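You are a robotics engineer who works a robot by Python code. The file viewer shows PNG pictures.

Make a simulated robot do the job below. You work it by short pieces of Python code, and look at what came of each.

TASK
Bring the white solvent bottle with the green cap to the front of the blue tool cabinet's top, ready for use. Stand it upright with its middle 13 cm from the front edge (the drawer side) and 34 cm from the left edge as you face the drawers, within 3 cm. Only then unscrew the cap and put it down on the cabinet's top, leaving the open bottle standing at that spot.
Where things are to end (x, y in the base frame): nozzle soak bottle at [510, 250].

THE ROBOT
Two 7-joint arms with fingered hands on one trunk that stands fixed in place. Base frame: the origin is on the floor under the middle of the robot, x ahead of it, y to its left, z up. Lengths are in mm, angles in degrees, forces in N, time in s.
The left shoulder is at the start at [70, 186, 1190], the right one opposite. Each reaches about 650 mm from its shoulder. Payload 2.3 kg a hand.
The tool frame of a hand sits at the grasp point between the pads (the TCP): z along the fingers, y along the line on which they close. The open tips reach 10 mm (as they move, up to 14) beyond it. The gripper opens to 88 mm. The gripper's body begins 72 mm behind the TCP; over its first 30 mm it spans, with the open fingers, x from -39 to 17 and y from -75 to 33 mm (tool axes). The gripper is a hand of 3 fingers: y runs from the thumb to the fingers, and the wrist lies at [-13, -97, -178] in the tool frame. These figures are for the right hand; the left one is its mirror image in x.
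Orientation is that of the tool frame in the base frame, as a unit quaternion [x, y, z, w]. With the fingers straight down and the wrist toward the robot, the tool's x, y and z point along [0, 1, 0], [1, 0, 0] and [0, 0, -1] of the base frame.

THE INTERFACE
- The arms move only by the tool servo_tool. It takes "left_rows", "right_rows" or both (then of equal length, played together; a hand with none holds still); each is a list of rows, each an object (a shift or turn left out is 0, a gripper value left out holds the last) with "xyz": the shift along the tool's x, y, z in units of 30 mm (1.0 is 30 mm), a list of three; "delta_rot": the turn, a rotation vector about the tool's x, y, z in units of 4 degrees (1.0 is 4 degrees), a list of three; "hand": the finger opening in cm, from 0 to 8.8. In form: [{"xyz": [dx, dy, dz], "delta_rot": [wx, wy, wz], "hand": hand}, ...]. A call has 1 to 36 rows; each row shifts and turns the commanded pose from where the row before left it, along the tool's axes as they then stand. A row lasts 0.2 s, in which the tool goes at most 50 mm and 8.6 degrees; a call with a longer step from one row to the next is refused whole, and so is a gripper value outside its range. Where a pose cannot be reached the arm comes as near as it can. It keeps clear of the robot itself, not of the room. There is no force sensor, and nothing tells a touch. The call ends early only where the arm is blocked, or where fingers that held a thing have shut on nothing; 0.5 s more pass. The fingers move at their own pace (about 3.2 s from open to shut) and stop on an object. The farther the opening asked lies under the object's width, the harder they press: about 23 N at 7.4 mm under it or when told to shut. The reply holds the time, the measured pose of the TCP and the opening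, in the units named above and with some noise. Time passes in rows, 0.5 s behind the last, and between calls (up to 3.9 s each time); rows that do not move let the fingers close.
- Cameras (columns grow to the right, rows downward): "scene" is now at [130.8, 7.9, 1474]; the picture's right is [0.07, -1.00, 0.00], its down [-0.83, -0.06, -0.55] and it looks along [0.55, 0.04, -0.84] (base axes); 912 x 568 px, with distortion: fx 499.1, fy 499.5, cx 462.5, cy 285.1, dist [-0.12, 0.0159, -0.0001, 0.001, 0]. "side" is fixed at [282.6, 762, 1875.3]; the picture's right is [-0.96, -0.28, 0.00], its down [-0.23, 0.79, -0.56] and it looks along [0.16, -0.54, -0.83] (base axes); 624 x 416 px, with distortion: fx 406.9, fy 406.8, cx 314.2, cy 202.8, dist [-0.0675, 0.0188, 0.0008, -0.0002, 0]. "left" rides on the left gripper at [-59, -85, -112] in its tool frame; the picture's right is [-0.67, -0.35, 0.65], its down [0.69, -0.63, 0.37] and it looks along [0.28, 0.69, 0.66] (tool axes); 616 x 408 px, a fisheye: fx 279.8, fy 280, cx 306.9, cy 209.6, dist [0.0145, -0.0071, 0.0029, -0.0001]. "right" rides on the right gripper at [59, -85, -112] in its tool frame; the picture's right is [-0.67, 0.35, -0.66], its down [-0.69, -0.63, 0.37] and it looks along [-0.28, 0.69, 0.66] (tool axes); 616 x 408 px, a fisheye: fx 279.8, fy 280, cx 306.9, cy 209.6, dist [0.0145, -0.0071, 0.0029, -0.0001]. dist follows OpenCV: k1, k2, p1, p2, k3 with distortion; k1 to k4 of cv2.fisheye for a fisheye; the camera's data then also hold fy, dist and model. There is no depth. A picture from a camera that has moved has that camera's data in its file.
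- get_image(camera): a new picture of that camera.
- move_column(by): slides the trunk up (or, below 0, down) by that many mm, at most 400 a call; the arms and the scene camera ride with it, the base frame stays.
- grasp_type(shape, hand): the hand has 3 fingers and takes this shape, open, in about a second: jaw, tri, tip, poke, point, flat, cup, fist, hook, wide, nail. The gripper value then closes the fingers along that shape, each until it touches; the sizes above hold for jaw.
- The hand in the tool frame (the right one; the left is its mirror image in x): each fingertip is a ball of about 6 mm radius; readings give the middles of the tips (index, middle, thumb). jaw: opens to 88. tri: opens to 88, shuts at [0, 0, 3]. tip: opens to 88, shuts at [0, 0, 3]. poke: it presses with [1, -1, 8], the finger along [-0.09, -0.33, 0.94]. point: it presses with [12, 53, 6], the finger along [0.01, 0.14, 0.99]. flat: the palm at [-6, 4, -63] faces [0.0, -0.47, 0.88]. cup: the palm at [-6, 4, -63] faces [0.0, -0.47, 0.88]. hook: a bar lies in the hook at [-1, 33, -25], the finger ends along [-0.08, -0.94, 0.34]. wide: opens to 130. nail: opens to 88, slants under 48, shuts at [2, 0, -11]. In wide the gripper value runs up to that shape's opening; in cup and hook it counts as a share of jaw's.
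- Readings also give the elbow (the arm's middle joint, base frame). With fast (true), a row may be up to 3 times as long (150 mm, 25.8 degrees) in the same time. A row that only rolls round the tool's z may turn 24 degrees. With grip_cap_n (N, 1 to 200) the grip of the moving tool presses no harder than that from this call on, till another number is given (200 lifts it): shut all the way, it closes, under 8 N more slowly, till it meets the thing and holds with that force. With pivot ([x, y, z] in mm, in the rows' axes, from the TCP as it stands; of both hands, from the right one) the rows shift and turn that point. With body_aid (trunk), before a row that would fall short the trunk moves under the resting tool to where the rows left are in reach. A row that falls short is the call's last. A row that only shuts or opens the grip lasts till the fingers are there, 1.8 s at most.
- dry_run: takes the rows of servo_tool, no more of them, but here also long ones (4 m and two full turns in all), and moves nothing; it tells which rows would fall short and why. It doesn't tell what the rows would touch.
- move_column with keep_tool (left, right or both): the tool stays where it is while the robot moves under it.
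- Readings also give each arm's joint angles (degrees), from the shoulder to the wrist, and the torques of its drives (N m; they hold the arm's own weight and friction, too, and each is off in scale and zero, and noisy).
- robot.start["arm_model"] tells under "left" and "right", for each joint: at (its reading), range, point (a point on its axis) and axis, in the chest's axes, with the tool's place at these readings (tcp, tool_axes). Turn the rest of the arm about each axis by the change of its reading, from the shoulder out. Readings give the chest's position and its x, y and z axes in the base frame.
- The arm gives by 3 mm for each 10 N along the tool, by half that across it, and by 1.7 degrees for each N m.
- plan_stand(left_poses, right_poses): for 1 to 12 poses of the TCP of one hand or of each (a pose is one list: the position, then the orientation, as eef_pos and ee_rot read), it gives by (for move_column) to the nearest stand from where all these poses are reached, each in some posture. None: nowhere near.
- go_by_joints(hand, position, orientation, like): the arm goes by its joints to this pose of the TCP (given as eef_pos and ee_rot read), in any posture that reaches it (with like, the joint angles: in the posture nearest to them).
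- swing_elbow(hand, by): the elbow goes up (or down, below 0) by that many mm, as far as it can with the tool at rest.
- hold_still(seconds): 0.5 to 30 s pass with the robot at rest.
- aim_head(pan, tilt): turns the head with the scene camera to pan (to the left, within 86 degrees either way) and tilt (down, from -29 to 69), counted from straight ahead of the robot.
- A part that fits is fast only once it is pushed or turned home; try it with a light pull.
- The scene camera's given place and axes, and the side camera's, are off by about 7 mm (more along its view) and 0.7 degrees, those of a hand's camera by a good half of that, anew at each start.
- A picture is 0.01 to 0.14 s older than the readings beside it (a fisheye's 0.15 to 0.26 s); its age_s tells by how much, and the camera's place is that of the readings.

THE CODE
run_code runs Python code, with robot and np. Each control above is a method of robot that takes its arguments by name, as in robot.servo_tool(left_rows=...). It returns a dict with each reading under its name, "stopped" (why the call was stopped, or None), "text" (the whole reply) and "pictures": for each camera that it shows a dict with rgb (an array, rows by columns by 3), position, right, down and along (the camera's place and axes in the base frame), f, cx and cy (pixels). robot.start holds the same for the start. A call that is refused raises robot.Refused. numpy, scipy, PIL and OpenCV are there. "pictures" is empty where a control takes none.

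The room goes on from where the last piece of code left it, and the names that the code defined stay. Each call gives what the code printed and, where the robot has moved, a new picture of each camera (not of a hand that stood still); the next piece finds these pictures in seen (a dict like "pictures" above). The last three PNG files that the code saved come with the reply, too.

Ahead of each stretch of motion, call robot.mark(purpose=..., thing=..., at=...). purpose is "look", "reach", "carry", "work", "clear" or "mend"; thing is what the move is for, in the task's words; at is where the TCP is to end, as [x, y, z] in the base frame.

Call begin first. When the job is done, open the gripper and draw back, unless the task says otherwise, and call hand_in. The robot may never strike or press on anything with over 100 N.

Request:
begin()

```text
The code runs in /workdir/runs/start0.
time_s: 0.0
left_eef_pos: [357.7, 208.4, 1293.2]
left_ee_rot: [0.707, 0.707, -0.001, 0.0]
left_width: 87.5
left_shape: jaw
left_fingertips: [[-4.6, 49.3, 1.6], [9.2, 49.1, 2.9], [0.6, -49.4, 0.9]]
left_joint angles: [161.6, 47.7, 68.4, 92.3, 112.6, 94.0, -139.0]
left_joint torques: [2.85, -2.99, 1.87, -1.47, -0.19, -0.27, 0.07]
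left_elbow: [131.0, 340.2, 1349.5]
right_eef_pos: [463.9, -45.2, 1203.9]
right_ee_rot: [0.707, 0.707, -0.001, -0.001]
right_width: 87.6
right_shape: jaw
right_fingertips: [[5.5, 48.6, 2.1], [-8.9, 50.0, 3.9], [0.3, -49.6, 1.0]]
right_joint angles: [156.5, -1.8, 31.5, 77.7, -34.6, -51.0, 41.6]
right_joint torques: [5.17, 1.46, 0.58, -2.34, -0.09, 0.35, 0.04]
right_elbow: [177.7, -165.5, 1391.1]
trunk travel left (down, up): [-748.0, 92.0]
chest position: [4.8, 1.9, 1189.0]
chest axes: [[1.0, -0.0002, -0.004], [0.0002, 1.0, -0.0017], [0.004, 0.0017, 1.0]]
head pan, tilt: [4.1, 56.4]
at 0 s; pictures: scene, right, left, side
```

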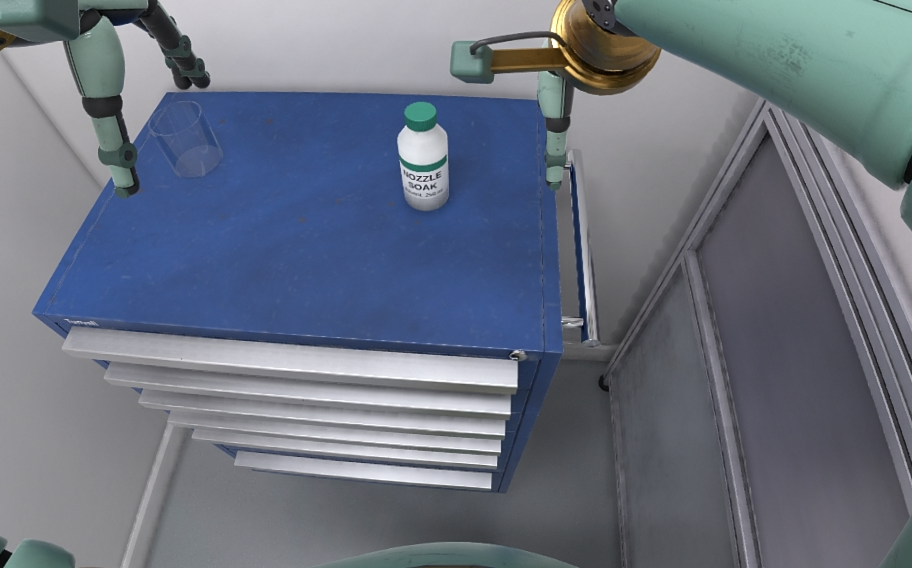

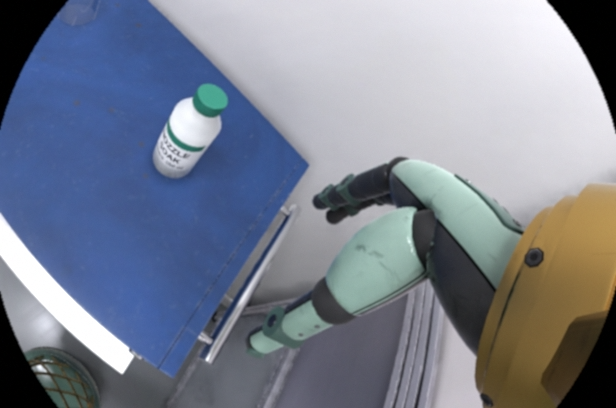

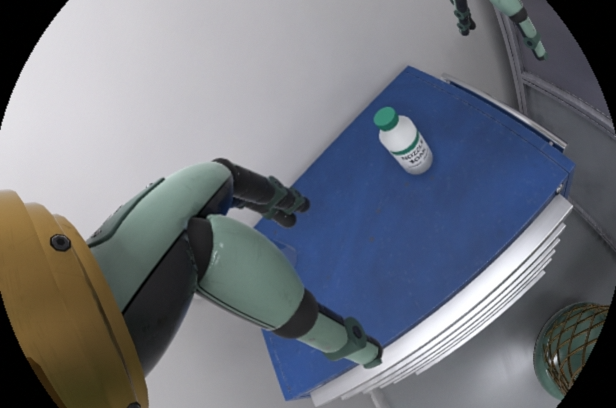

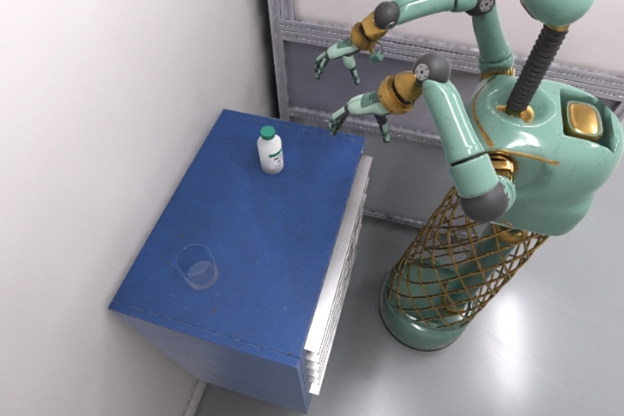

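```python
import cv2, json
from PIL import Image
S=robot.start
print(S.keys())
for k,v in S.items():
    if k not in('pictures','text'): print(k,v)
for c,p in S['pictures'].items():
    print(c,{k:(v if k!='rgb' else v.shape) for k,v in p.items()})
def crop(p,box,s,name):
    im=Image.fromarray(p['rgb']).crop(box)
    im=im.resize((im.width*s,im.height*s),Image.BICUBIC); im.save(name)
crop(S['pictures']['scene'],(370,85,490,225),7,'a.png')
crop(S['pictures']['side'],(230,110,310,190),10,'b.png')
crop(S['pictures']['right'],(130,70,250,190),7,'c.png')
```

```text
dict_keys(['stopped', 'text', 'time_s', 'left_eef_pos', 'left_ee_rot', 'left_width', 'left_shape', 'left_fingertips', 'left_joint angles', 'left_joint torques', 'left_elbow', 'right_eef_pos', 'right_ee_rot', 'right_width', 'right_shape', 'right_fingertips', 'right_joint angles', 'right_joint torques', 'right_elbow', 'trunk travel left (down, up)', 'chest position', 'chest axes', 'head pan, tilt', 'pictures', 'arm_model'])
stopped None
time_s 0.0
left_eef_pos [357.7, 208.4, 1293.2]
left_ee_rot [0.707, 0.707, -0.001, 0.0]
left_width 87.5
left_shape jaw
left_fingertips [[-4.6, 49.3, 1.6], [9.2, 49.1, 2.9], [0.6, -49.4, 0.9]]
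left_joint angles [161.6, 47.7, 68.4, 92.3, 112.6, 94.0, -139.0]
left_joint torques [2.85, -2.99, 1.87, -1.47, -0.19, -0.27, 0.07]
left_elbow [131.0, 340.2, 1349.5]
right_eef_pos [463.9, -45.2, 1203.9]
right_ee_rot [0.707, 0.707, -0.001, -0.001]
right_width 87.6
right_shape jaw
right_fingertips [[5.5, 48.6, 2.1], [-8.9, 50.0, 3.9], [0.3, -49.6, 1.0]]
right_joint angles [156.5, -1.8, 31.5, 77.7, -34.6, -51.0, 41.6]
right_joint torques [5.17, 1.46, 0.58, -2.34, -0.09, 0.35, 0.04]
right_elbow [177.7, -165.5, 1391.1]
trunk travel left (down, up) [-748.0, 92.0]
chest position [4.8, 1.9, 1189.0]
chest axes [[1.0, -0.0002, -0.004], [0.0002, 1.0, -0.0017], [0.004, 0.0017, 1.0]]
head pan, tilt [4.1, 56.4]
arm_model {'left': {'at': [161.59, 47.7, 68.43, 92.32, 112.57, 94.04, -138.97], 'range': [[-66.0, 170.0], [-23.0, 147.0], [-147.0, 147.0], [2.0, 144.0], [-164.0, 164.0], [-115.0, 115.0], [-172.0, 172.0]], 'point': [[65.3, 130.2, 0.2], [65.3, 183.9, 0.3], [79.7, 234.6, 44.3], [126.3, 338.5, 159.2], [169.2, 310.5, 209.0], [248.9, 216.3, 282.5], [282.3, 216.4, 238.8]], 'axis': [[0.0, -1.0, -0.0017], [-0.95, -0.0005, 0.3121], [-0.21, -0.7386, -0.6406], [0.7987, 0.2483, -0.5482], [-0.5549, 0.6562, -0.5113], [0.5215, 0.7533, 0.4007], [-0.6074, -0.0021, 0.7944]], 'slides': [False, False, False, False, False, False, False], 'tcp': [347.0, 204.1, 105.3], 'tool_axes': [[0.0, 1.0, 0.0027], [1.0, -0.0001, 0.0071], [0.0071, 0.0027, -1.0]]}, 'right': {'at': [156.54, -1.76, 31.54, 77.65, -34.61, -51.03, 41.64], 'range': [[-66.0, 170.0], [-23.0, 147.0], [-147.0, 147.0], [2.0, 144.0], [-164.0, 164.0], [-115.0, 115.0], [-172.0, 172.0]], 'point': [[65.3, -134.3, -0.3], [65.3, -188.0, -0.3], [92.4, -186.0, 62.7], [173.4, -169.2, 201.8], [235.4, -136.2, 214.3], [356.5, -61.8, 193.4], [389.9, -61.7,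 149.7]], 'axis': [[0.0, -1.0, -0.0017], [0.9189, 0.0007, -0.3945], [0.3943, 0.0292, 0.9185], [-0.491, 0.8515, 0.1837], [0.8431, 0.5176, -0.1455], [0.5286, -0.7483, 0.4009], [0.6069, 0.0029, -0.7947]], 'slides': [False, False, False, False, False, False, False], 'tcp': [454.5, -48.5, 16.2], 'tool_axes': [[-0.0007, 1.0, 0.0032], [1.0, 0.0007, 0.0064], [0.0064, 0.0032, -1.0]]}}
scene {'position': array([ 130.8,    7.9, 1474. ]), 'right': array([ 0.0707, -0.9975,  0.0014]), 'down': array([-0.8331, -0.0598, -0.5498]), 'along': array([ 0.5486,  0.0377, -0.8353]), 'f': 499.1, 'cx': 462.5, 'cy': 285.1, 'fy': 499.5, 'dist': array([-1.20e-01,  1.59e-02, -1.00e-04,  1.00e-03,  0.00e+00]), 'model': 'radial', 'age_s': 0.046, 'rgb': (568, 912, 3)}
right {'position': array([ 380. ,   14.7, 1315.4]), 'right': array([ 0.3513, -0.6688,  0.6551]), 'down': array([-0.6289, -0.687 , -0.364 ]), 'along': array([ 0.6935, -0.2841, -0.6621]), 'f': 279.8, 'cx': 306.9, 'cy': 209.6, 'fy': 280.0, 'dist': array([ 0.0145, -0.0071,  0.0029, -0.0001]), 'model': 'fisheye', 'age_s': 0.225, 'rgb': (408, 616, 3)}
left {'position': array([ 273.6,  149.3, 1404.6]), 'right': array([-0.349 , -0.6701, -0.6551]), 'down': array([-0.6293,  0.6856, -0.366 ]), 'along': array([ 0.6944,  0.2847, -0.6609]), 'f': 279.8, 'cx': 306.9, 'cy': 209.6, 'fy': 280.0, 'dist': array([ 0.0145, -0.0071,  0.0029, -0.0001]), 'model': 'fisheye', 'age_s': 0.223, 'rgb': (408, 616, 3)}
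side {'position': array([ 282.6,  762. , 1875.3]), 'right': array([-0.9595, -0.2818,  0.    ]), 'down': array([-0.2334,  0.7947, -0.5603]), 'along': array([ 0.1579, -0.5376, -0.8283]), 'f': 406.9, 'cx': 314.2, 'cy': 202.8, 'fy': 406.8, 'dist': array([-0.0675,  0.0188,  0.0008, -0.0002,  0.    ]), 'model': 'radial', 'age_s': 0.067, 'rgb': (416, 624, 3)}
at 0 s; pictures: a.png, b.png, c.png
```

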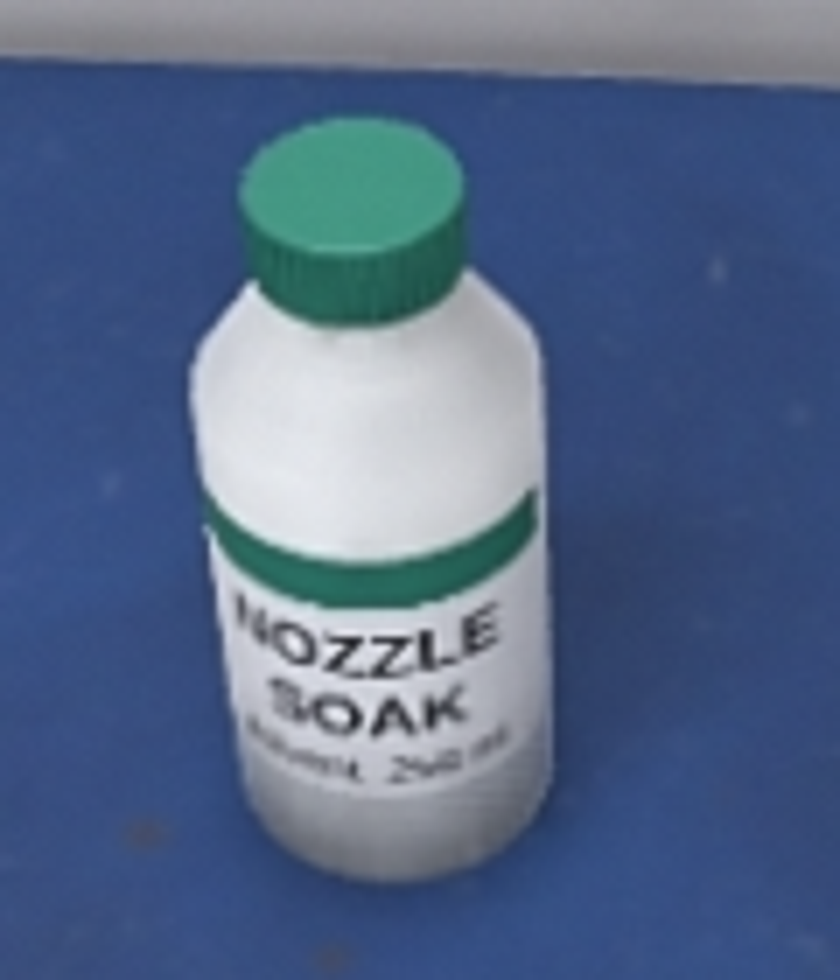

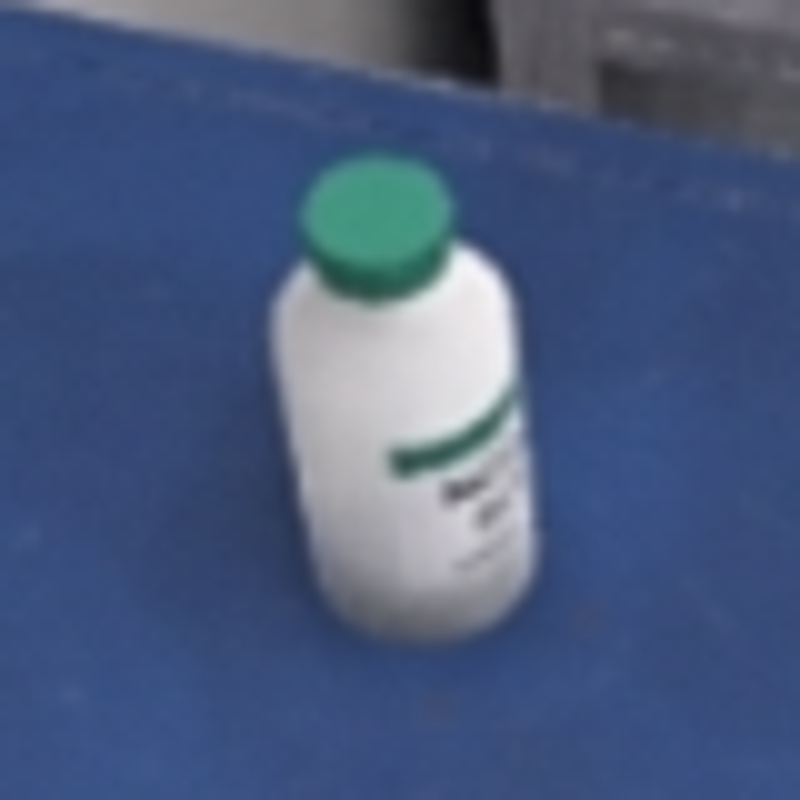

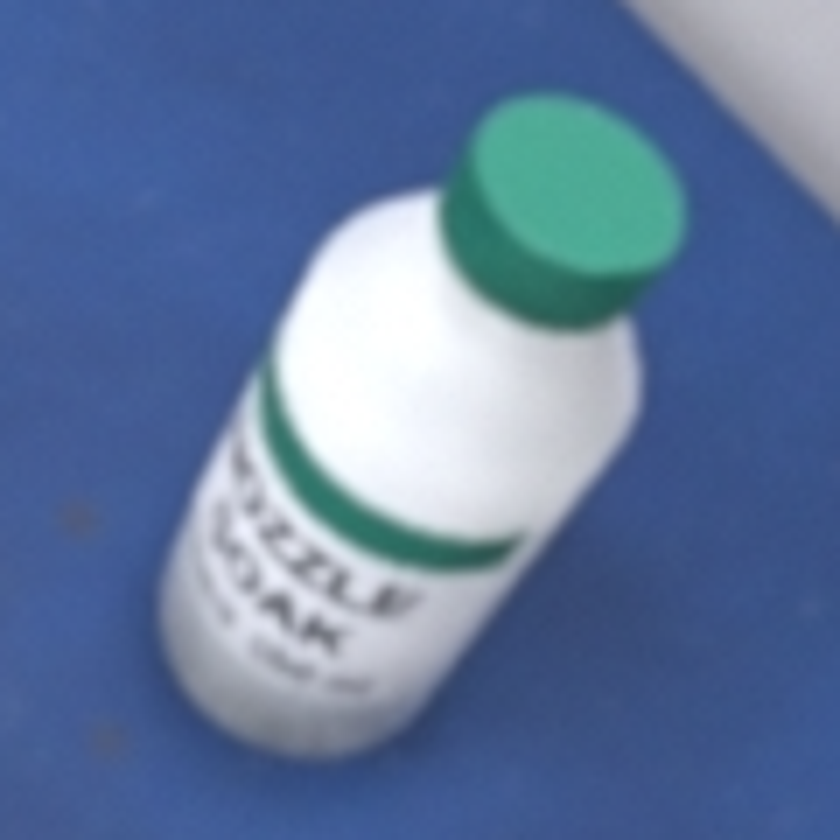

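```python
from scipy.spatial.transform import Rotation as Rot, Slerp
from scipy.optimize import least_squares
np.set_printoptions(precision=2,suppress=True,linewidth=160)
def Kof(p): return np.array([[p['f'],0,p['cx']],[0,p['fy'],p['cy']],[0,0,1.]])
def Rof(p): return np.array([p['right'],p['down'],p['along']]).T
def ray(p,uv):
    uv=np.array(uv,float).reshape(-1,1,2)
    if p['model']=='fisheye': n=cv2.fisheye.undistortPoints(uv,Kof(p),np.array(p['dist'],float))
    else: n=cv2.undistortPointsIter(uv,Kof(p),np.array(p['dist'],float),None,None,(3,100,1e-10))
    d=Rof(p)@np.array([n[0,0,0],n[0,0,1],1.]); return d/np.linalg.norm(d)
def proj(p,X):
    X=np.array(X,float).reshape(-1,3)
    Xc=(X-p['position'])@Rof(p)
    if p['model']=='fisheye':
        r=np.hypot(Xc[:,0],Xc[:,1]); th=np.arctan2(r,Xc[:,2]); k=p['dist']
        td=th*(1+k[0]*th**2+k[1]*th**4+k[2]*th**6+k[3]*th**8)
        return np.c_[p['f']*td*Xc[:,0]/r+p['cx'],p['fy']*td*Xc[:,1]/r+p['cy']]
    return cv2.projectPoints(Xc,np.zeros(3),np.zeros(3),Kof(p),np.array(p['dist'],float))[0].reshape(-1,2)
def tri(obs):
    A=np.zeros((3,3));b=np.zeros(3)
    for p,uv in obs:
        d=ray(p,uv);M=np.eye(3)-np.outer(d,d);A+=M;b+=M@p['position']
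    X=np.linalg.solve(A,b)
    return X,[round(float(np.linalg.norm(np.cross(X-p['position'],ray(p,uv)))),1) for p,uv in obs]
def onz(p,uv,z):
    d=ray(p,uv);return p['position']+d*(z-p['position'][2])/d[2]
P0=S['pictures']
def capcen(p,box):
    im=p['rgb'][box[1]:box[3],box[0]:box[2]].astype(int)
    g=(im[...,1]-im[...,0]>35)&(im[...,1]-im[...,2]>5)
    thr=np.percentile(im[...,1][g],70)*0.87
    m=g&(im[...,1]>thr)
    m=cv2.morphologyEx(m.astype(np.uint8),cv2.MORPH_OPEN,np.ones((3,3),np.uint8))
    ys,xs=np.nonzero(m);return (xs.mean()+box[0],ys.mean()+box[1]),len(xs)
cc={'scene':capcen(P0['scene'],(395,95,445,137)),'side':capcen(P0['side'],(255,120,282,144)),'right':capcen(P0['right'],(185,76,235,122)),'left':capcen(P0['left'],(365,100,405,136))}
print(cc)
print(tri([(P0[c],cc[c][0]) for c in cc]))
print(tri([(P0[c],cc[c][0]) for c in ['scene','side']]))
print(tri([(P0[c],cc[c][0]) for c in ['left','right']]))
def multi(items,name,s=8,h=20):
    tiles=[]
    for p,(u,v) in items:
        im=Image.fromarray(p['rgb']).crop((u-h,v-h,u+h,v+h)).resize((2*h*s,2*h*s),Image.BICUBIC)
        a=np.array(im); cv2.putText(a,f"{u-h},{v-h}",(3,14),0,0.5,(255,255,0),1); tiles.append(a)
    while len(tiles)%4: tiles.append(np.zeros_like(tiles[0]))
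    Image.fromarray(np.vstack([np.hstack(tiles[i:i+4]) for i in range(0,len(tiles),4)])).save(name)
multi([(P0['scene'],(33,313)),(P0['scene'],(562,352)),(P0['scene'],(167,92)),(P0['scene'],(545,100)),
(P0['side'],(298,366)),(P0['side'],(364,138)),(P0['side'],(109,307)),(P0['side'],(224,109)),
(P0['left'],(286,400)),(P0['left'],(574,165)),(P0['left'],(408,66)),(P0['left'],(400,140)),
(P0['right'],(163,371)),(P0['right'],(309,165))],'a.png',s=7)
```

```text
{'scene': ((np.float64(419.92824074074076), np.float64(111.61111111111111)), 432), 'side': ((np.float64(267.2121212121212), np.float64(131.02020202020202)), 99), 'right': ((np.float64(211.76095617529882), np.float64(96.5019920318725)), 502), 'left': ((np.float64(384.0691056910569), np.float64(116.19918699186992)), 246)}
(array([ 605.47,   87.94, 1112.64]), [3.1, 1.8, 2.3, 2.5])
(array([ 605.25,   89.07, 1112.7 ]), [2.3, 2.3])
(array([ 602.46,   86.84, 1115.63]), [2.0, 2.0])
at 0 s; pictures: a.png
```

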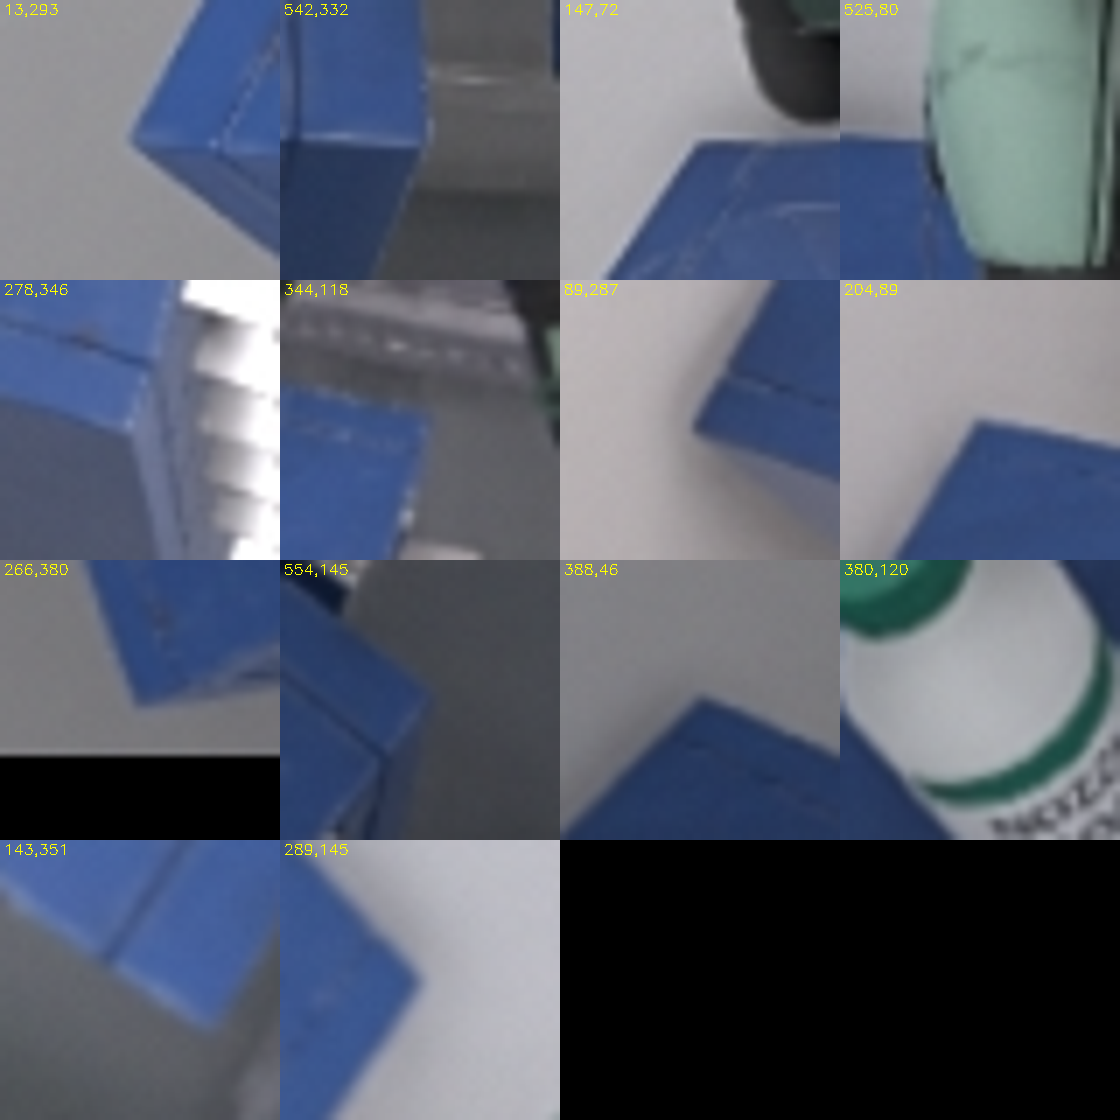

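```python
def px(o,x,y,s=7): return (o[0]+(x%280)/s-0.5,o[1]+(y%280)/s-0.5)
OBS={
'FL':{'scene':px((13,293),130,143),'side':px((278,346),129,433),'left':px((266,380),138,708)},
'FR':{'scene':px((542,332),428,144),'side':px((344,118),429,415),'left':px((554,145),432,695),'right':px((143,351),211,1030)},
'BL':{'scene':px((147,72),697,143),'side':px((89,287),692,431)},
'BR':{'side':px((204,89),978,420),'left':px((388,46),702,695),'right':px((289,145),425,982)},
'cap':{c:cc[c][0] for c in cc},
's1':{'scene':(370+146/7-.5,85+833/7-.5),'right':(130+78/7-.5,70+518/7-.5),'side':(230+58.3-.5,110+61.8-.5)},
's2':{'scene':(370+333/7-.5,85+958/7-.5),'right':(130+107/7-.5,70+741/7-.5),'side':(230+43.8-.5,110+70.3-.5)},
}
X0={}
for k,o in OBS.items():
    X0[k],e=tri([(P0[c],uv) for c,uv in o.items()]);print(k,X0[k],e)
cams=['scene','side','left','right']
def adj(p,v):
    q=dict(p);R=Rof(p)@Rot.from_rotvec(np.radians(v[3:])).as_matrix()
    q['position']=p['position']+Rof(p)@v[:3];q['right'],q['down'],q['along']=R.T;return q
keys=list(OBS)
def res(v):
    r=[];C={c:adj(P0[c],v[6*i:6*i+6]) for i,c in enumerate(cams)}
    for i,c in enumerate(cams):
        s=1 if i<2 else 0.55
        r+=list(v[6*i:6*i+6]/(s*np.array([4,4,6,.4,.4,.4])))
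    X=v[24:-1].reshape(-1,3)
    for j,k in enumerate(keys):
        for c,uv in OBS[k].items(): r+=list((proj(C[c],X[j])[0]-uv)/0.5)
        if k!='cap': r.append((X[j][2]-v[-1])/0.5)
    return np.array(r)
sol=least_squares(res,np.r_[np.zeros(24),np.array([X0[k] for k in keys]).ravel(),980])
v=sol.x;print(sol.cost);print(v[:24].reshape(4,6));
for j,k in enumerate(keys):print(k,v[24+3*j:27+3*j])
print('top',v[-1]); cov=np.linalg.inv(sol.jac.T@sol.jac);print(np.sqrt(np.diag(cov))[24:])
CAL={c:v[6*i:6*i+6] for i,c in enumerate(cams)}
C0={c:adj(P0[c],CAL[c]) for c in cams}
```

```text
FL [378.37 588.72 965.86] [3.2, 4.6, 1.8]
FR [376.87 -86.73 980.11] [1.7, 3.5, 3.8, 6.6]
BL [839.04 591.36 963.84] [1.7, 1.7]
BR [835.07 -90.51 973.23] [1.5, 3.9, 3.2]
cap [ 605.47   87.94 1112.64] [3.1, 1.8, 2.3, 2.5]
s1 [ 550.9   123.72 1016.51] [5.1, 12.0, 7.3]
s2 [593.45 106.07 927.88] [0.9, 7.8, 7.2]
924.1620528926542
[[ 3.94 -1.15 -4.92 -0.18 -0.33  0.19]
 [-3.12 -0.3   8.79 -0.18 -0.01  0.45]
 [-1.81 -0.58  1.44 -0.25 -0.16 -0.04]
 [-1.84  1.46 -3.23 -0.15 -0.03 -0.12]]
FL [379.15 590.32 970.59]
FR [378.31 -88.43 970.92]
BL [836.43 590.43 970.84]
BR [834.89 -88.25 970.94]
cap [ 606.84   89.72 1110.46]
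s1 [578.46 132.97 975.41]
s2 [565.1  101.87 966.74]
top 970.9073656743739
[2.43 3.64 3.76 2.18 2.47 3.8  4.92 3.88 3.82 5.06 2.9  3.81 3.23 1.79 2.98 3.11 1.88 3.79 3.02 1.89 3.8  3.77]
at 0 s; pictures: none, as the robot has not moved
```

```python
OBS['s1']['side'],OBS['s2']['side']=OBS['s2']['side'],OBS['s1']['side']
sol=least_squares(res,np.r_[np.zeros(24),np.array([X0[k] for k in keys]).ravel(),980])
v=sol.x;print(sol.cost);print(v[:24].reshape(4,6));
for j,k in enumerate(keys):print(k,v[24+3*j:27+3*j])
print('top',v[-1])
LM={k:v[24+3*j:27+3*j] for j,k in enumerate(keys)}
CAL={c:v[6*i:6*i+6] for i,c in enumerate(cams)}
C0={c:adj(P0[c],CAL[c]) for c in cams}
ZT=v[-1]
def circ(c,r,z,n=60):
    t=np.linspace(0,2*np.pi,n);return np.c_[c[0]+r*np.cos(t),c[1]+r*np.sin(t),np.full(n,z)]
def over(p,box,s,curves):
    a=np.array(Image.fromarray(p['rgb']).crop(box).resize(((box[2]-box[0])*s,(box[3]-box[1])*s),Image.BICUBIC))
    for cu in curves:
        uv=(proj(p,cu)-np.array(box[:2])+.5)*s
        if len(uv)==1: cv2.circle(a,tuple(int(x) for x in uv[0]),3,(255,0,0),1)
        else: cv2.polylines(a,[uv.round().astype(np.int32)],False,(255,0,0),1)
    return a
B=LM['cap'];H=B[2]
cur=[circ(B,19,H),circ(B,19,H-16),circ(B,30,ZT),circ(B,30,ZT+100)]
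Image.fromarray(over(C0['scene'],(370,85,490,225),7,cur)).save('a.png')
Image.fromarray(over(C0['right'],(130,70,250,190),7,cur)).save('b.png')
Image.fromarray(np.hstack([over(C0['side'],(230,110,310,190),8,cur),over(C0['left'],(365,100,445,180),8,cur)])).save('c.png')
print('glass',onz(C0['scene'],(197,161),ZT),onz(C0['side'],(202,274),ZT), tri([(C0['scene'],(176,118)),(C0['side'],(195,260))]))
```

```text
6.445837281434557
[[ 3.03  0.11 -6.94 -0.1  -0.12  0.18]
 [-1.42  0.29  3.53 -0.31 -0.31  0.5 ]
 [-2.01 -0.3   2.72 -0.2  -0.17 -0.09]
 [-0.91  1.75 -0.98 -0.13  0.   -0.04]]
FL [381.55 595.35 964.34]
FR [380.67 -91.21 964.43]
BL [845.18 595.65 964.43]
BR [844.32 -91.38 964.47]
cap [ 612.17   89.47 1106.57]
s1 [592.68 138.62 964.6 ]
s2 [562.64  97.43 964.45]
top 964.4540362901513
glass [666.55 458.4  964.45] [665.33 453.36 964.45] (array([ 662.17,  453.51, 1048.69]), [2.6, 2.6])
at 0 s; pictures: a.png, b.png, c.png
```

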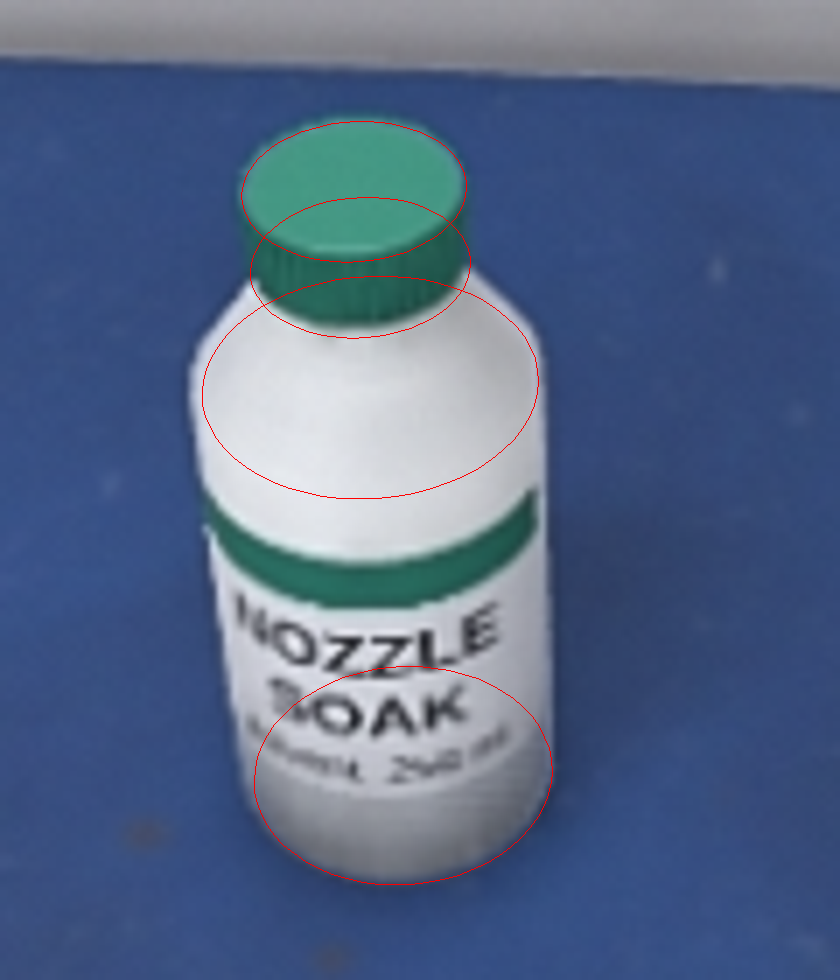

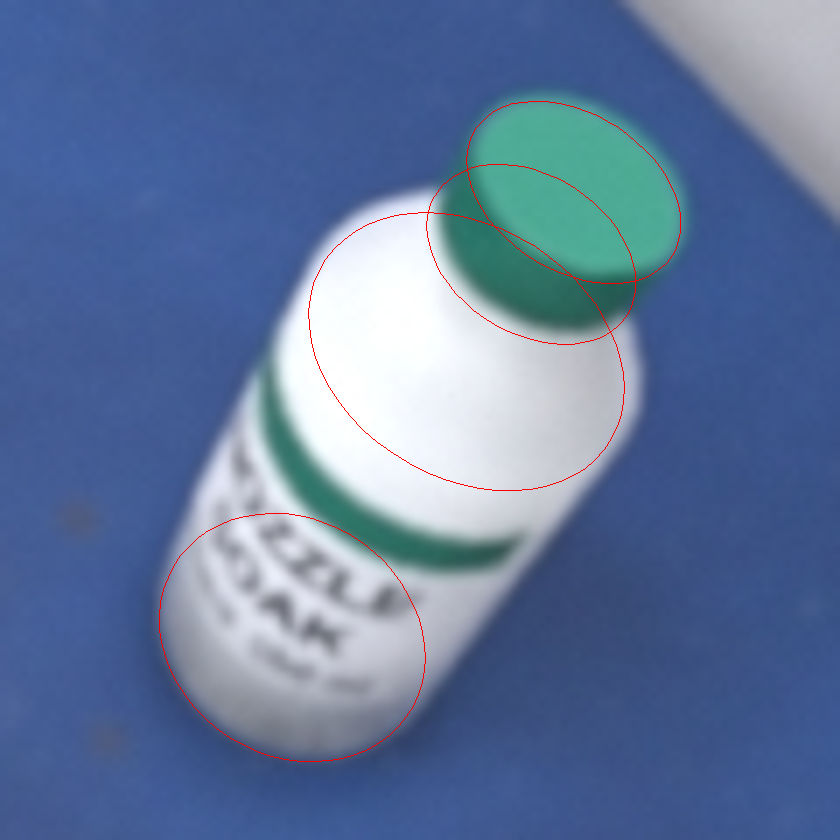

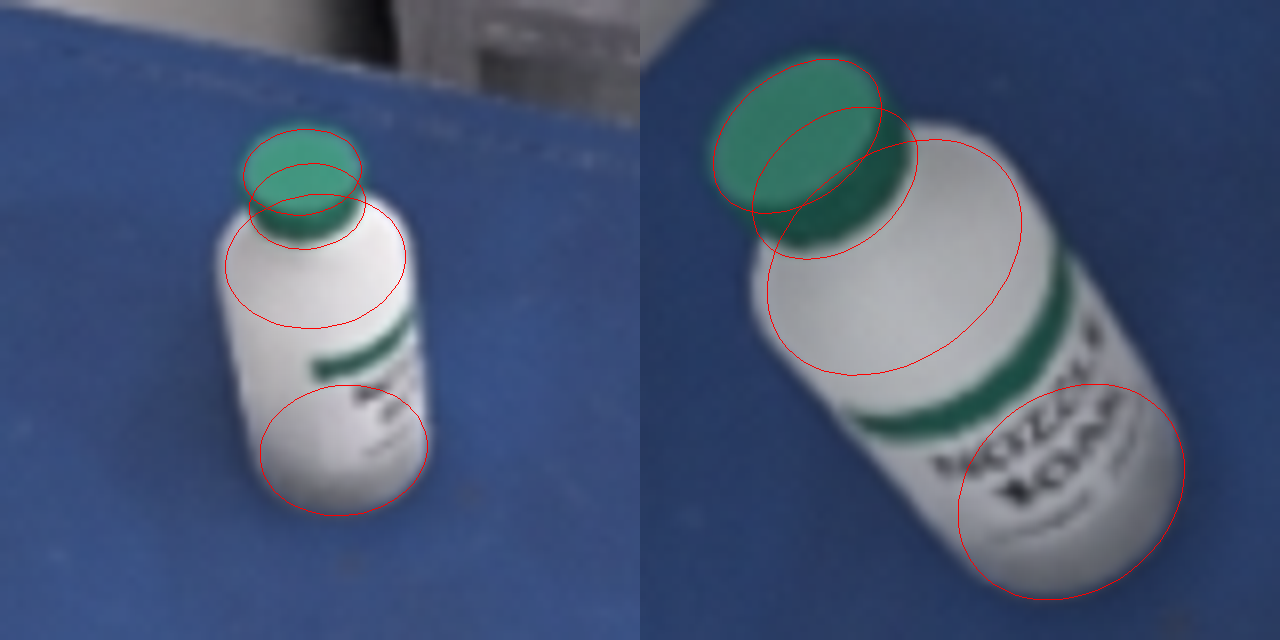

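```python
def res2(v):
    r=list(res(v));X=v[24:-1].reshape(-1,3)
    r+=[(X[0][0]-380)/3,(X[1][0]-380)/3,(X[0][1]-590)/3,(X[2][1]-590)/3]
    return np.array(r)
sol=least_squares(res2,sol.x);v=sol.x
LM={k:v[24+3*j:27+3*j] for j,k in enumerate(keys)};CAL={c:v[6*i:6*i+6] for i,c in enumerate(cams)}
C0={c:adj(P0[c],CAL[c]) for c in cams};ZT=v[-1];print(sol.cost,LM,ZT)
def Rside(az,tilt):
    a,t=np.radians([az,tilt]);z=np.array([np.cos(a)*np.cos(t),np.sin(a)*np.cos(t),-np.sin(t)]);y=np.array([np.sin(a),-np.cos(a),0])
    return Rot.from_matrix(np.c_[np.cross(y,z),y,z])
def Rtop(az):
    a=np.radians(az);y=np.array([np.cos(a),np.sin(a),0]);z=np.array([0,0,-1.])
    return Rot.from_matrix(np.c_[np.cross(y,z),y,z])
def pose(r,h): return np.array(r[h+'_eef_pos'],float),Rot.from_quat(r[h+'_ee_rot'])
def pl(p,R): return [float(x) for x in list(p)+list(R.as_quat())]
def torows(start,poses,hands=None):
    p,R=start;rows=[]
    for i,(q,Q) in enumerate(poses):
        row={'xyz':[float(x) for x in R.inv().apply(q-p)/30],'delta_rot':[float(x) for x in np.degrees((R.inv()*Q).as_rotvec())/4]}
        if hands is not None and hands[i] is not None: row['hand']=float(hands[i])
        rows.append(row);p,R=q,Q
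    return rows
AM=S['arm_model']
def fk(h,q,chest):
    m=AM[h];R=np.eye(3);t=np.zeros(3);pts=[]
    for i in range(7):
        a=np.array(m['axis'][i]);a=a/np.linalg.norm(a);p=np.array(m['point'][i]);pts.append(R@p+t+chest)
        Ri=Rot.from_rotvec(a*np.radians(q[i]-m['at'][i])).as_matrix()
        t=R@(p-Ri@p)+t;R=R@Ri
    return R@np.array(m['tcp'])+t+chest,R@np.array(m['tool_axes']).T,pts
T=np.array([510,250.])
for az in (62,68,74):
  for tilt in (15,22):
    Rr=Rside(az,tilt);pr=np.r_[T,1028]+Rr.apply([0,0,5])
    Rg=Rside(56,tilt);pg=np.r_[LM['cap'][:2],1028]+Rg.apply([0,0,5])
    r=robot.plan_stand(right_poses=[pl(pr,Rr),pl(pg,Rg)],left_poses=[pl(np.r_[T,1105],Rtop(a)) for a in(-45,0,60)])
    print(az,tilt,r['text'] if isinstance(r,dict) else r)
Rg=Rside(56,20);pg=np.r_[LM['cap'][:2],1028]+Rg.apply([0,0,5]);Rr=Rside(72,20);pr=np.r_[T,1028]+Rr.apply([0,0,5])
r=robot.dry_run(right_rows=torows(pose(S,'right'),[(pg-Rg.apply([0,0,80]),Rg),(pg,Rg),(pr,Rr)]));print(r)
r=robot.dry_run(left_rows=torows(pose(S,'left'),[(np.r_[T,1150],Rtop(-50))]+[(np.r_[T,1105],Rtop(a)) for a in range(-60,91,10)]));print(r)
```

```text
7.323919297997943 {'FL': array([380.69, 591.3 , 967.36]), 'FR': array([379.75, -90.68, 967.47]), 'BL': array([841.05, 591.41, 967.46]), 'BR': array([840.31, -90.94, 967.51]), 'cap': array([ 609.86,   88.85, 1108.56]), 's1': array([590.37, 137.59, 967.64]), 's2': array([560.53,  96.68, 967.49])} 967.4868536835997
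62 15 by: None
62 22 by: None
68 15 by: None
68 22 by: None
74 15 by: None
74 22 by: None
{'stopped': None, 'text': 'right hand would fall short: row 3 (row 3: joint 2 at its end (1 is at the shoulder); short by 34.0 mm and 3.0 degrees; no clear posture reaches the last pose from here; with body_aid the robot looks for a place from which the rows are in reach)\nright fingertips at the last pose, as now bent (base frame): [[558.0, 242.0, 1030.0], [558.0, 238.0, 1016.0], [463.0, 270.0, 1025.0]]', 'right hand would fall short': 'row 3 (row 3: joint 2 at its end (1 is at the shoulder); short by 34.0 mm and 3.0 degrees; no clear posture reaches the last pose from here; with body_aid the robot looks for a place from which the rows are in reach)', 'right fingertips at the last pose, as now bent (base frame)': [[558.0, 242.0, 1030.0], [558.0, 238.0, 1016.0], [463.0, 270.0, 1025.0]], 'pictures': {}}
{'stopped': None, 'text': 'left hand would fall short: row 1, 2, 3, 4, 5, 6 (row 1: joint 7 at its end (1 is at the shoulder); short by 105.0 mm and 25.0 degrees; another posture of the arm reaches the last pose; with body_aid the robot looks for a place from which the rows are in reach)\nleft fingertips at the last pose, as now bent (base frame): [[513.0, 298.0, 1103.0], [499.0, 299.0, 1102.0], [508.0, 199.0, 1103.0]]', 'left hand would fall short': 'row 1, 2, 3, 4, 5, 6 (row 1: joint 7 at its end (1 is at the shoulder); short by 105.0 mm and 25.0 degrees; another posture of the arm reaches the last pose; with body_aid the robot looks for a place from which the rows are in reach)', 'left fingertips at the last pose, as now bent (base frame)': [[513.0, 298.0, 1103.0], [499.0, 299.0, 1102.0], [508.0, 199.0, 1103.0]], 'pictures': {}}
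at 0 s; pictures: scene, side
```

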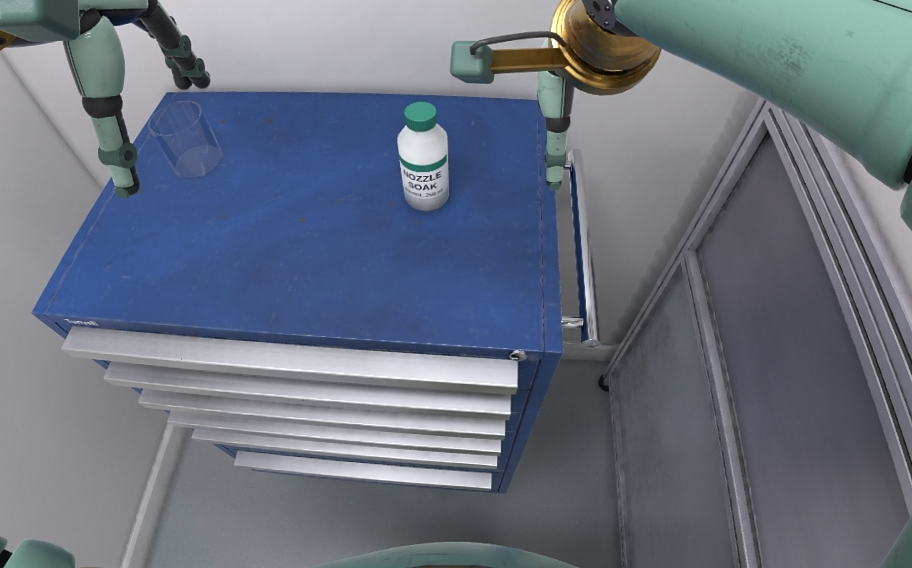

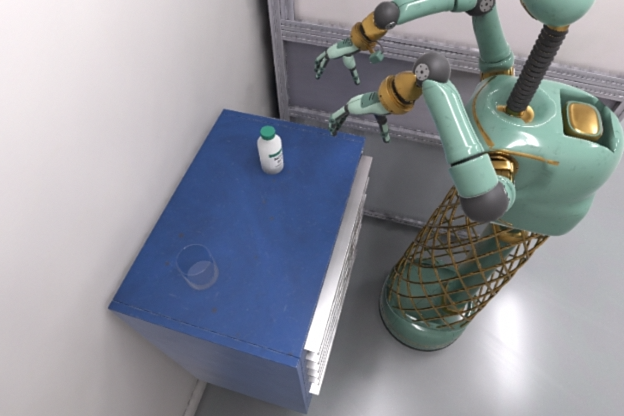

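```python
import time
u=np.array([np.cos(np.radians(56)),np.sin(np.radians(56))])
t0=time.time()
for off in (0,5,10,15,20):
  for az in (78,85):
    out=[]
    for tilt in (8,15,22):
        Rr=Rside(az,tilt);pr=np.r_[T-off*u,1040]
        r=robot.plan_stand(right_poses=[pl(pr,Rr)])
        out.append(r['text'])
    print(off,az,out,round(time.time()-t0))
```

```text
0 78 ['by: -100.0', 'by: None', 'by: None'] 0
0 85 ['by: None', 'by: None', 'by: None'] 0
5 78 ['by: -100.0', 'by: -100.0', 'by: -100.0'] 1
5 85 ['by: -100.0', 'by: None', 'by: None'] 1
10 78 ['by: -100.0', 'by: -100.0', 'by: -100.0'] 1
10 85 ['by: -100.0', 'by: -100.0', 'by: -100.0'] 1
15 78 ['by: -100.0', 'by: -100.0', 'by: None'] 1
15 85 ['by: -100.0', 'by: -100.0', 'by: -100.0'] 1
20 78 ['by: -100.0', 'by: -100.0', 'by: -100.0'] 2
20 85 ['by: -100.0', 'by: -100.0', 'by: -100.0'] 2
at 0 s; pictures: scene, side
```

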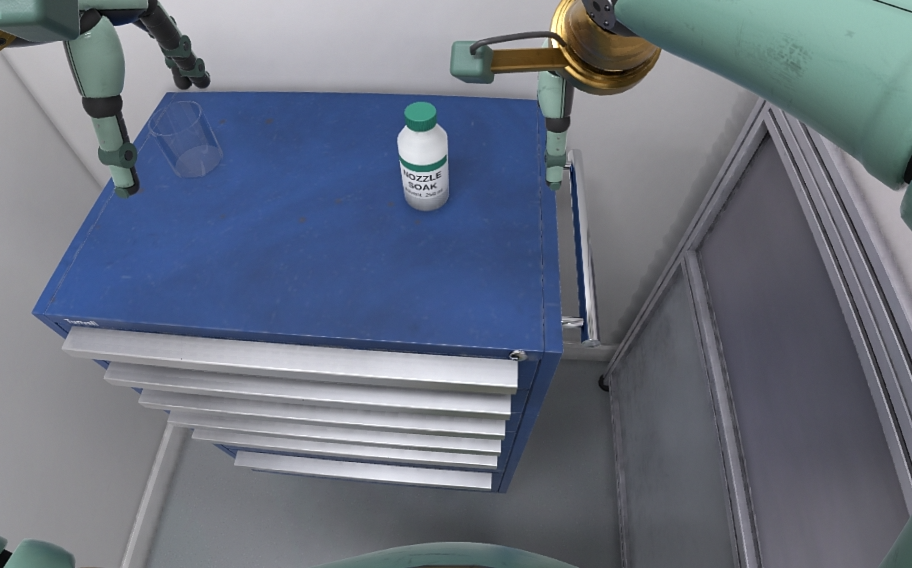

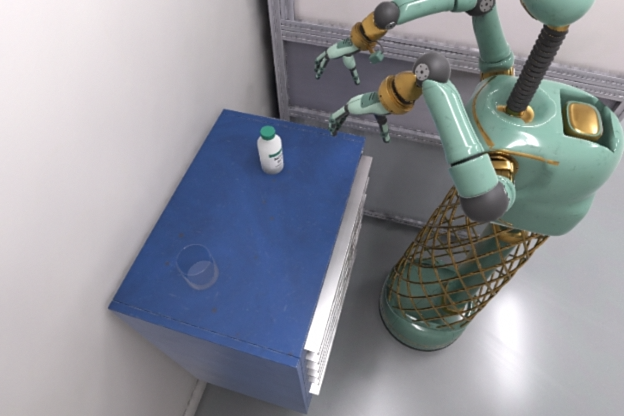

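```python
CH0=np.array(S['chest position'],float)
OFF={h:np.array(S[h+'_eef_pos'])-fk(h,AM[h]['at'],CH0)[0] for h in('left','right')};print(OFF)
def ik(h,p,R,dz,q0,mar=1.0,w=0.002):
    rg=np.array(AM[h]['range']);lo,hi=rg[:,0]+mar,rg[:,1]-mar;ch=CH0+OFF[h]+[0,0,dz];Rm=R.as_matrix();q0=np.clip(q0,lo+.01,hi-.01)
    def f(q):
        t,M,_=fk(h,q,ch);return np.r_[t-p,200*Rot.from_matrix(Rm.T@M).as_rotvec(),w*(q-q0)]
    s=least_squares(f,q0,bounds=(lo,hi),max_nfev=60);return s.x,np.linalg.norm(s.fun[:6]),fk(h,s.x,ch)[2]
qr=np.array(AM['right']['at'])
for dz in(-40,-70,-100):
    Rg=Rside(58,15);q1,e,pts=ik('right',np.r_[610,89,1035],Rg,dz,qr);print('grasp',dz,q1.round(),round(e,1),pts[3].round(),pts[5].round())
    for az in(74,80):
        for off in(0,5,10):
            q,e,pts=ik('right',np.r_[T-off*u,1035],Rside(az,15),dz,q1);print('  ',az,off,q.round(),round(e,1),pts[3].round(),pts[5].round())
```

```text
{'left': array([ 5.9,  2.4, -1.1]), 'right': array([ 4.6,  1.4, -1.3])}
grasp -40 [104. -15.  27.  57.  11.  32.  49.] 0.0 [ 291. -116. 1182.] [ 435.   -8. 1069.]
   74 0 [ 80. -22.  80.  47.   3.  33.  -8.] 0.0 [ 275.  -78. 1109.] [ 369.  108. 1069.]
   74 5 [ 87. -22.  68.  51.   7.  34.   5.] 0.0 [ 279.  -80. 1129.] [ 366.  104. 1069.]
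   74 10 [ 91. -21.  63.  54.   8.  36.  11.] 0.0 [ 281.  -82. 1140.] [ 363.  100. 1069.]
   80 0 [ 85. -21.  71.  45.   3.  23.   3.] 0.0 [ 279.  -82. 1122.] [ 384.   94. 1069.]
   80 5 [ 91. -21.  60.  49.   2.  25.  17.] 0.0 [ 281.  -83. 1139.] [ 381.   90. 1069.]
   80 10 [ 94. -21.  55.  53.   1.  27.  25.] 0.0 [ 282.  -84. 1151.] [ 379.   86. 1069.]
grasp -70 [111. -16.  26.  60.  15.  29.  50.] 0.0 [ 285. -114. 1176.] [ 435.   -8. 1069.]
   74 0 [ 91. -22.  71.  50.  14.  34.  -2.] 0.0 [ 279.  -79. 1114.] [ 369.  108. 1069.]
   74 5 [ 96. -22.  63.  54.  16.  34.   7.] 0.0 [ 279.  -80. 1130.] [ 366.  104. 1069.]
   74 10 [100. -22.  58.  57.  16.  35.  14.] 0.0 [ 279.  -81. 1141.] [ 363.  100. 1069.]
   80 0 [ 95. -22.  62.  49.  12.  23.   9.] 0.0 [ 280.  -82. 1126.] [ 384.   94. 1069.]
   80 5 [ 99. -22.  56.  53.  10.  24.  20.] 0.0 [ 280.  -83. 1139.] [ 381.   90. 1069.]
   80 10 [103. -22.  52.  56.   8.  26.  28.] 0.0 [ 279.  -83. 1149.] [ 379.   86. 1069.]
grasp -100 [117. -16.  24.  62.  19.  26.  50.] 0.0 [ 278. -111. 1167.] [ 435.   -8. 1069.]
   74 0 [ 99. -22.  69.  52.  23.  33.  -2.] 0.0 [ 278.  -79. 1110.] [ 369.  108. 1069.]
   74 5 [103. -22.  62.  56.  24.  33.   6.] 0.0 [ 276.  -80. 1125.] [ 366.  104. 1069.]
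   74 10 [107. -22.  58.  59.  24.  33.  13.] 0.0 [ 274.  -81. 1136.] [ 363.  100. 1069.]
   80 0 [103. -22.  59.  51.  20.  22.  10.] 0.0 [ 277.  -81. 1123.] [ 384.   94. 1069.]
   80 5 [106. -22.  54.  55.  17.  23.  19.] 0.0 [ 275.  -82. 1134.] [ 381.   90. 1069.]
   80 10 [110. -22.  51.  58.  15.  23.  27.] 0.0 [ 273.  -83. 1143.] [ 379.   86. 1069.]
at 0 s; pictures: none, as the robot has not moved
```

```python
ql=np.array(AM['left']['at']);Tc=T-8*u
for dz in(-50,-80):
  for nm,q0 in(('now',ql),('flip',ql*[1,1,1,1,1,-1,1]+[0,0,0,0,-180,0,180])):
    print(dz,nm)
    qm,e,_=ik('left',np.r_[Tc,1105],Rtop(20),dz,q0)
    for seq in(range(20,-61,-15),range(35,100,15)):
        q=qm
        for a in seq:
            q,e,pts=ik('left',np.r_[Tc,1105],Rtop(a),dz,q);print('  ',a,q.round(),round(e,1),pts[3].round())
```

```text
-50 now
   20 [ 134.   39.   56.   81.   93.   70. -123.] 0.0 [ 221.  317. 1261.]
   5 [ 132.   44.   59.   80.   96.   66. -142.] 0.0 [ 216.  333. 1249.]
   -10 [ 127.   47.   66.   76.  103.   65. -163.] 0.0 [ 217.  342. 1235.]
   -25 [ 108.   52.   98.   80.   90.   75. -171.] 22.7 [ 226.  354. 1190.]
   -40 [ 108.   55.   96.   89.   90.   72. -171.] 63.1 [ 217.  363. 1189.]
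   -55 [ 113.   57.   89.   97.   90.   66. -171.] 104.1 [ 209.  367. 1195.]
   35 [ 134.   33.   53.   77.   92.   77. -108.] 0.0 [ 231.  297. 1269.]
   50 [132.  26.  52.  71.  94.  84. -96.] 0.0 [ 244.  272. 1271.]
   65 [129.  19.  50.  60.  96.  92. -88.] 0.0 [ 258.  245. 1266.]
   80 [123.  10.  49.  42.  99. 100. -83.] 0.0 [ 275.  212. 1250.]
   95 [114.  -3.  29.  12. 116. 107. -87.] 6.3 [ 293.  166. 1212.]
-50 flip
   20 [135.  38.  53.  80. -86. -69.  57.] 0.0 [ 220.  315. 1265.]
   5 [133.  43.  57.  80. -82. -65.  38.] 0.0 [ 215.  331. 1253.]
   -10 [130.  46.  62.  76. -75. -63.  16.] 0.0 [ 215.  340. 1241.]
   -25 [125.  47.  67.  68. -65. -65.  -7.] 0.0 [ 222.  340. 1231.]
   -40 [119.  44.  73.  55. -57. -73. -30.] 0.0 [ 237.  330. 1222.]
   -55 [114.  35.  78.  34. -51. -86. -53.] 0.0 [ 261.  301. 1216.]
   35 [135.  32.  50.  77. -86. -75.  72.] 0.0 [ 229.  294. 1273.]
   50 [134.  25.  47.  71. -83. -82.  83.] 0.0 [ 241.  268. 1277.]
   65 [131.  17.  44.  60. -78. -89.  92.] 0.0 [ 255.  238. 1273.]
   80 [125.   8.  39.  42. -71. -97.  96.] 0.0 [ 272.  204. 1257.]
   95 [ 114.   -4.   12.   12.  -48. -106.   92.] 6.3 [ 293.  166. 1212.]
-80 now
   20 [ 136.   36.   56.   74.   97.   74. -128.] 0.0 [ 220.  308. 1242.]
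   5 [ 134.   41.   60.   74.  101.   70. -146.] 0.0 [ 216.  323. 1231.]
   -10 [ 128.   44.   70.   69.  104.   71. -166.] 0.0 [ 221.  333. 1214.]
   -25 [ 111.   50.  100.   76.   90.   80. -171.] 26.9 [ 229.  348. 1171.]
   -40 [ 109.   53.  102.   86.   90.   78. -171.] 66.8 [ 222.  357. 1164.]
   -55 [ 109.   55.  101.   94.   90.   75. -171.] 107.9 [ 216.  362. 1163.]
   35 [ 136.   30.   53.   71.   96.   79. -114.] 0.0 [ 229.  287. 1249.]
   50 [ 134.   23.   51.   64.   97.   86. -102.] 0.0 [ 241.  261. 1251.]
   65 [130.  15.  49.  51.  99.  94. -94.] 0.0 [ 257.  232. 1244.]
   80 [122.   5.  47.  28. 100. 104. -93.] 0.0 [ 278.  190. 1219.]
   95 [118.  -3.  29.  12. 116. 109. -89.] 14.0 [ 287.  166. 1196.]
-80 flip
   20 [139.  35.  52.  74. -80. -71.  51.] 0.0 [ 217.  304. 1248.]
   5 [137.  40.  56.  74. -76. -68.  33.] 0.0 [ 214.  320. 1237.]
   -10 [133.  43.  61.  69. -70. -67.  12.] 0.0 [ 216.  329. 1224.]
   -25 [128.  43.  66.  61. -62. -70. -10.] 0.0 [ 225.  328. 1214.]
   -40 [122.  39.  72.  46. -54. -78. -32.] 0.0 [ 241.  315. 1206.]
   -55 [117.  24.  67.  12. -40. -95. -61.] 2.1 [ 274.  261. 1199.]
   35 [138.  28.  49.  71. -81. -77.  66.] 0.0 [ 226.  282. 1256.]
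   50 [136.  22.  47.  64. -79. -84.  77.] 0.0 [ 238.  256. 1256.]
   65 [133.  13.  42.  51. -74. -91.  85.] 0.0 [ 253.  225. 1250.]
   80 [ 124.    3.   39.   28.  -72. -102.   86.] 0.0 [ 276.  187. 1221.]
   95 [ 118.   -3.   23.   12.  -58. -108.   90.] 14.0 [ 287.  166. 1196.]
at 0 s; pictures: none, as the robot has not moved
```

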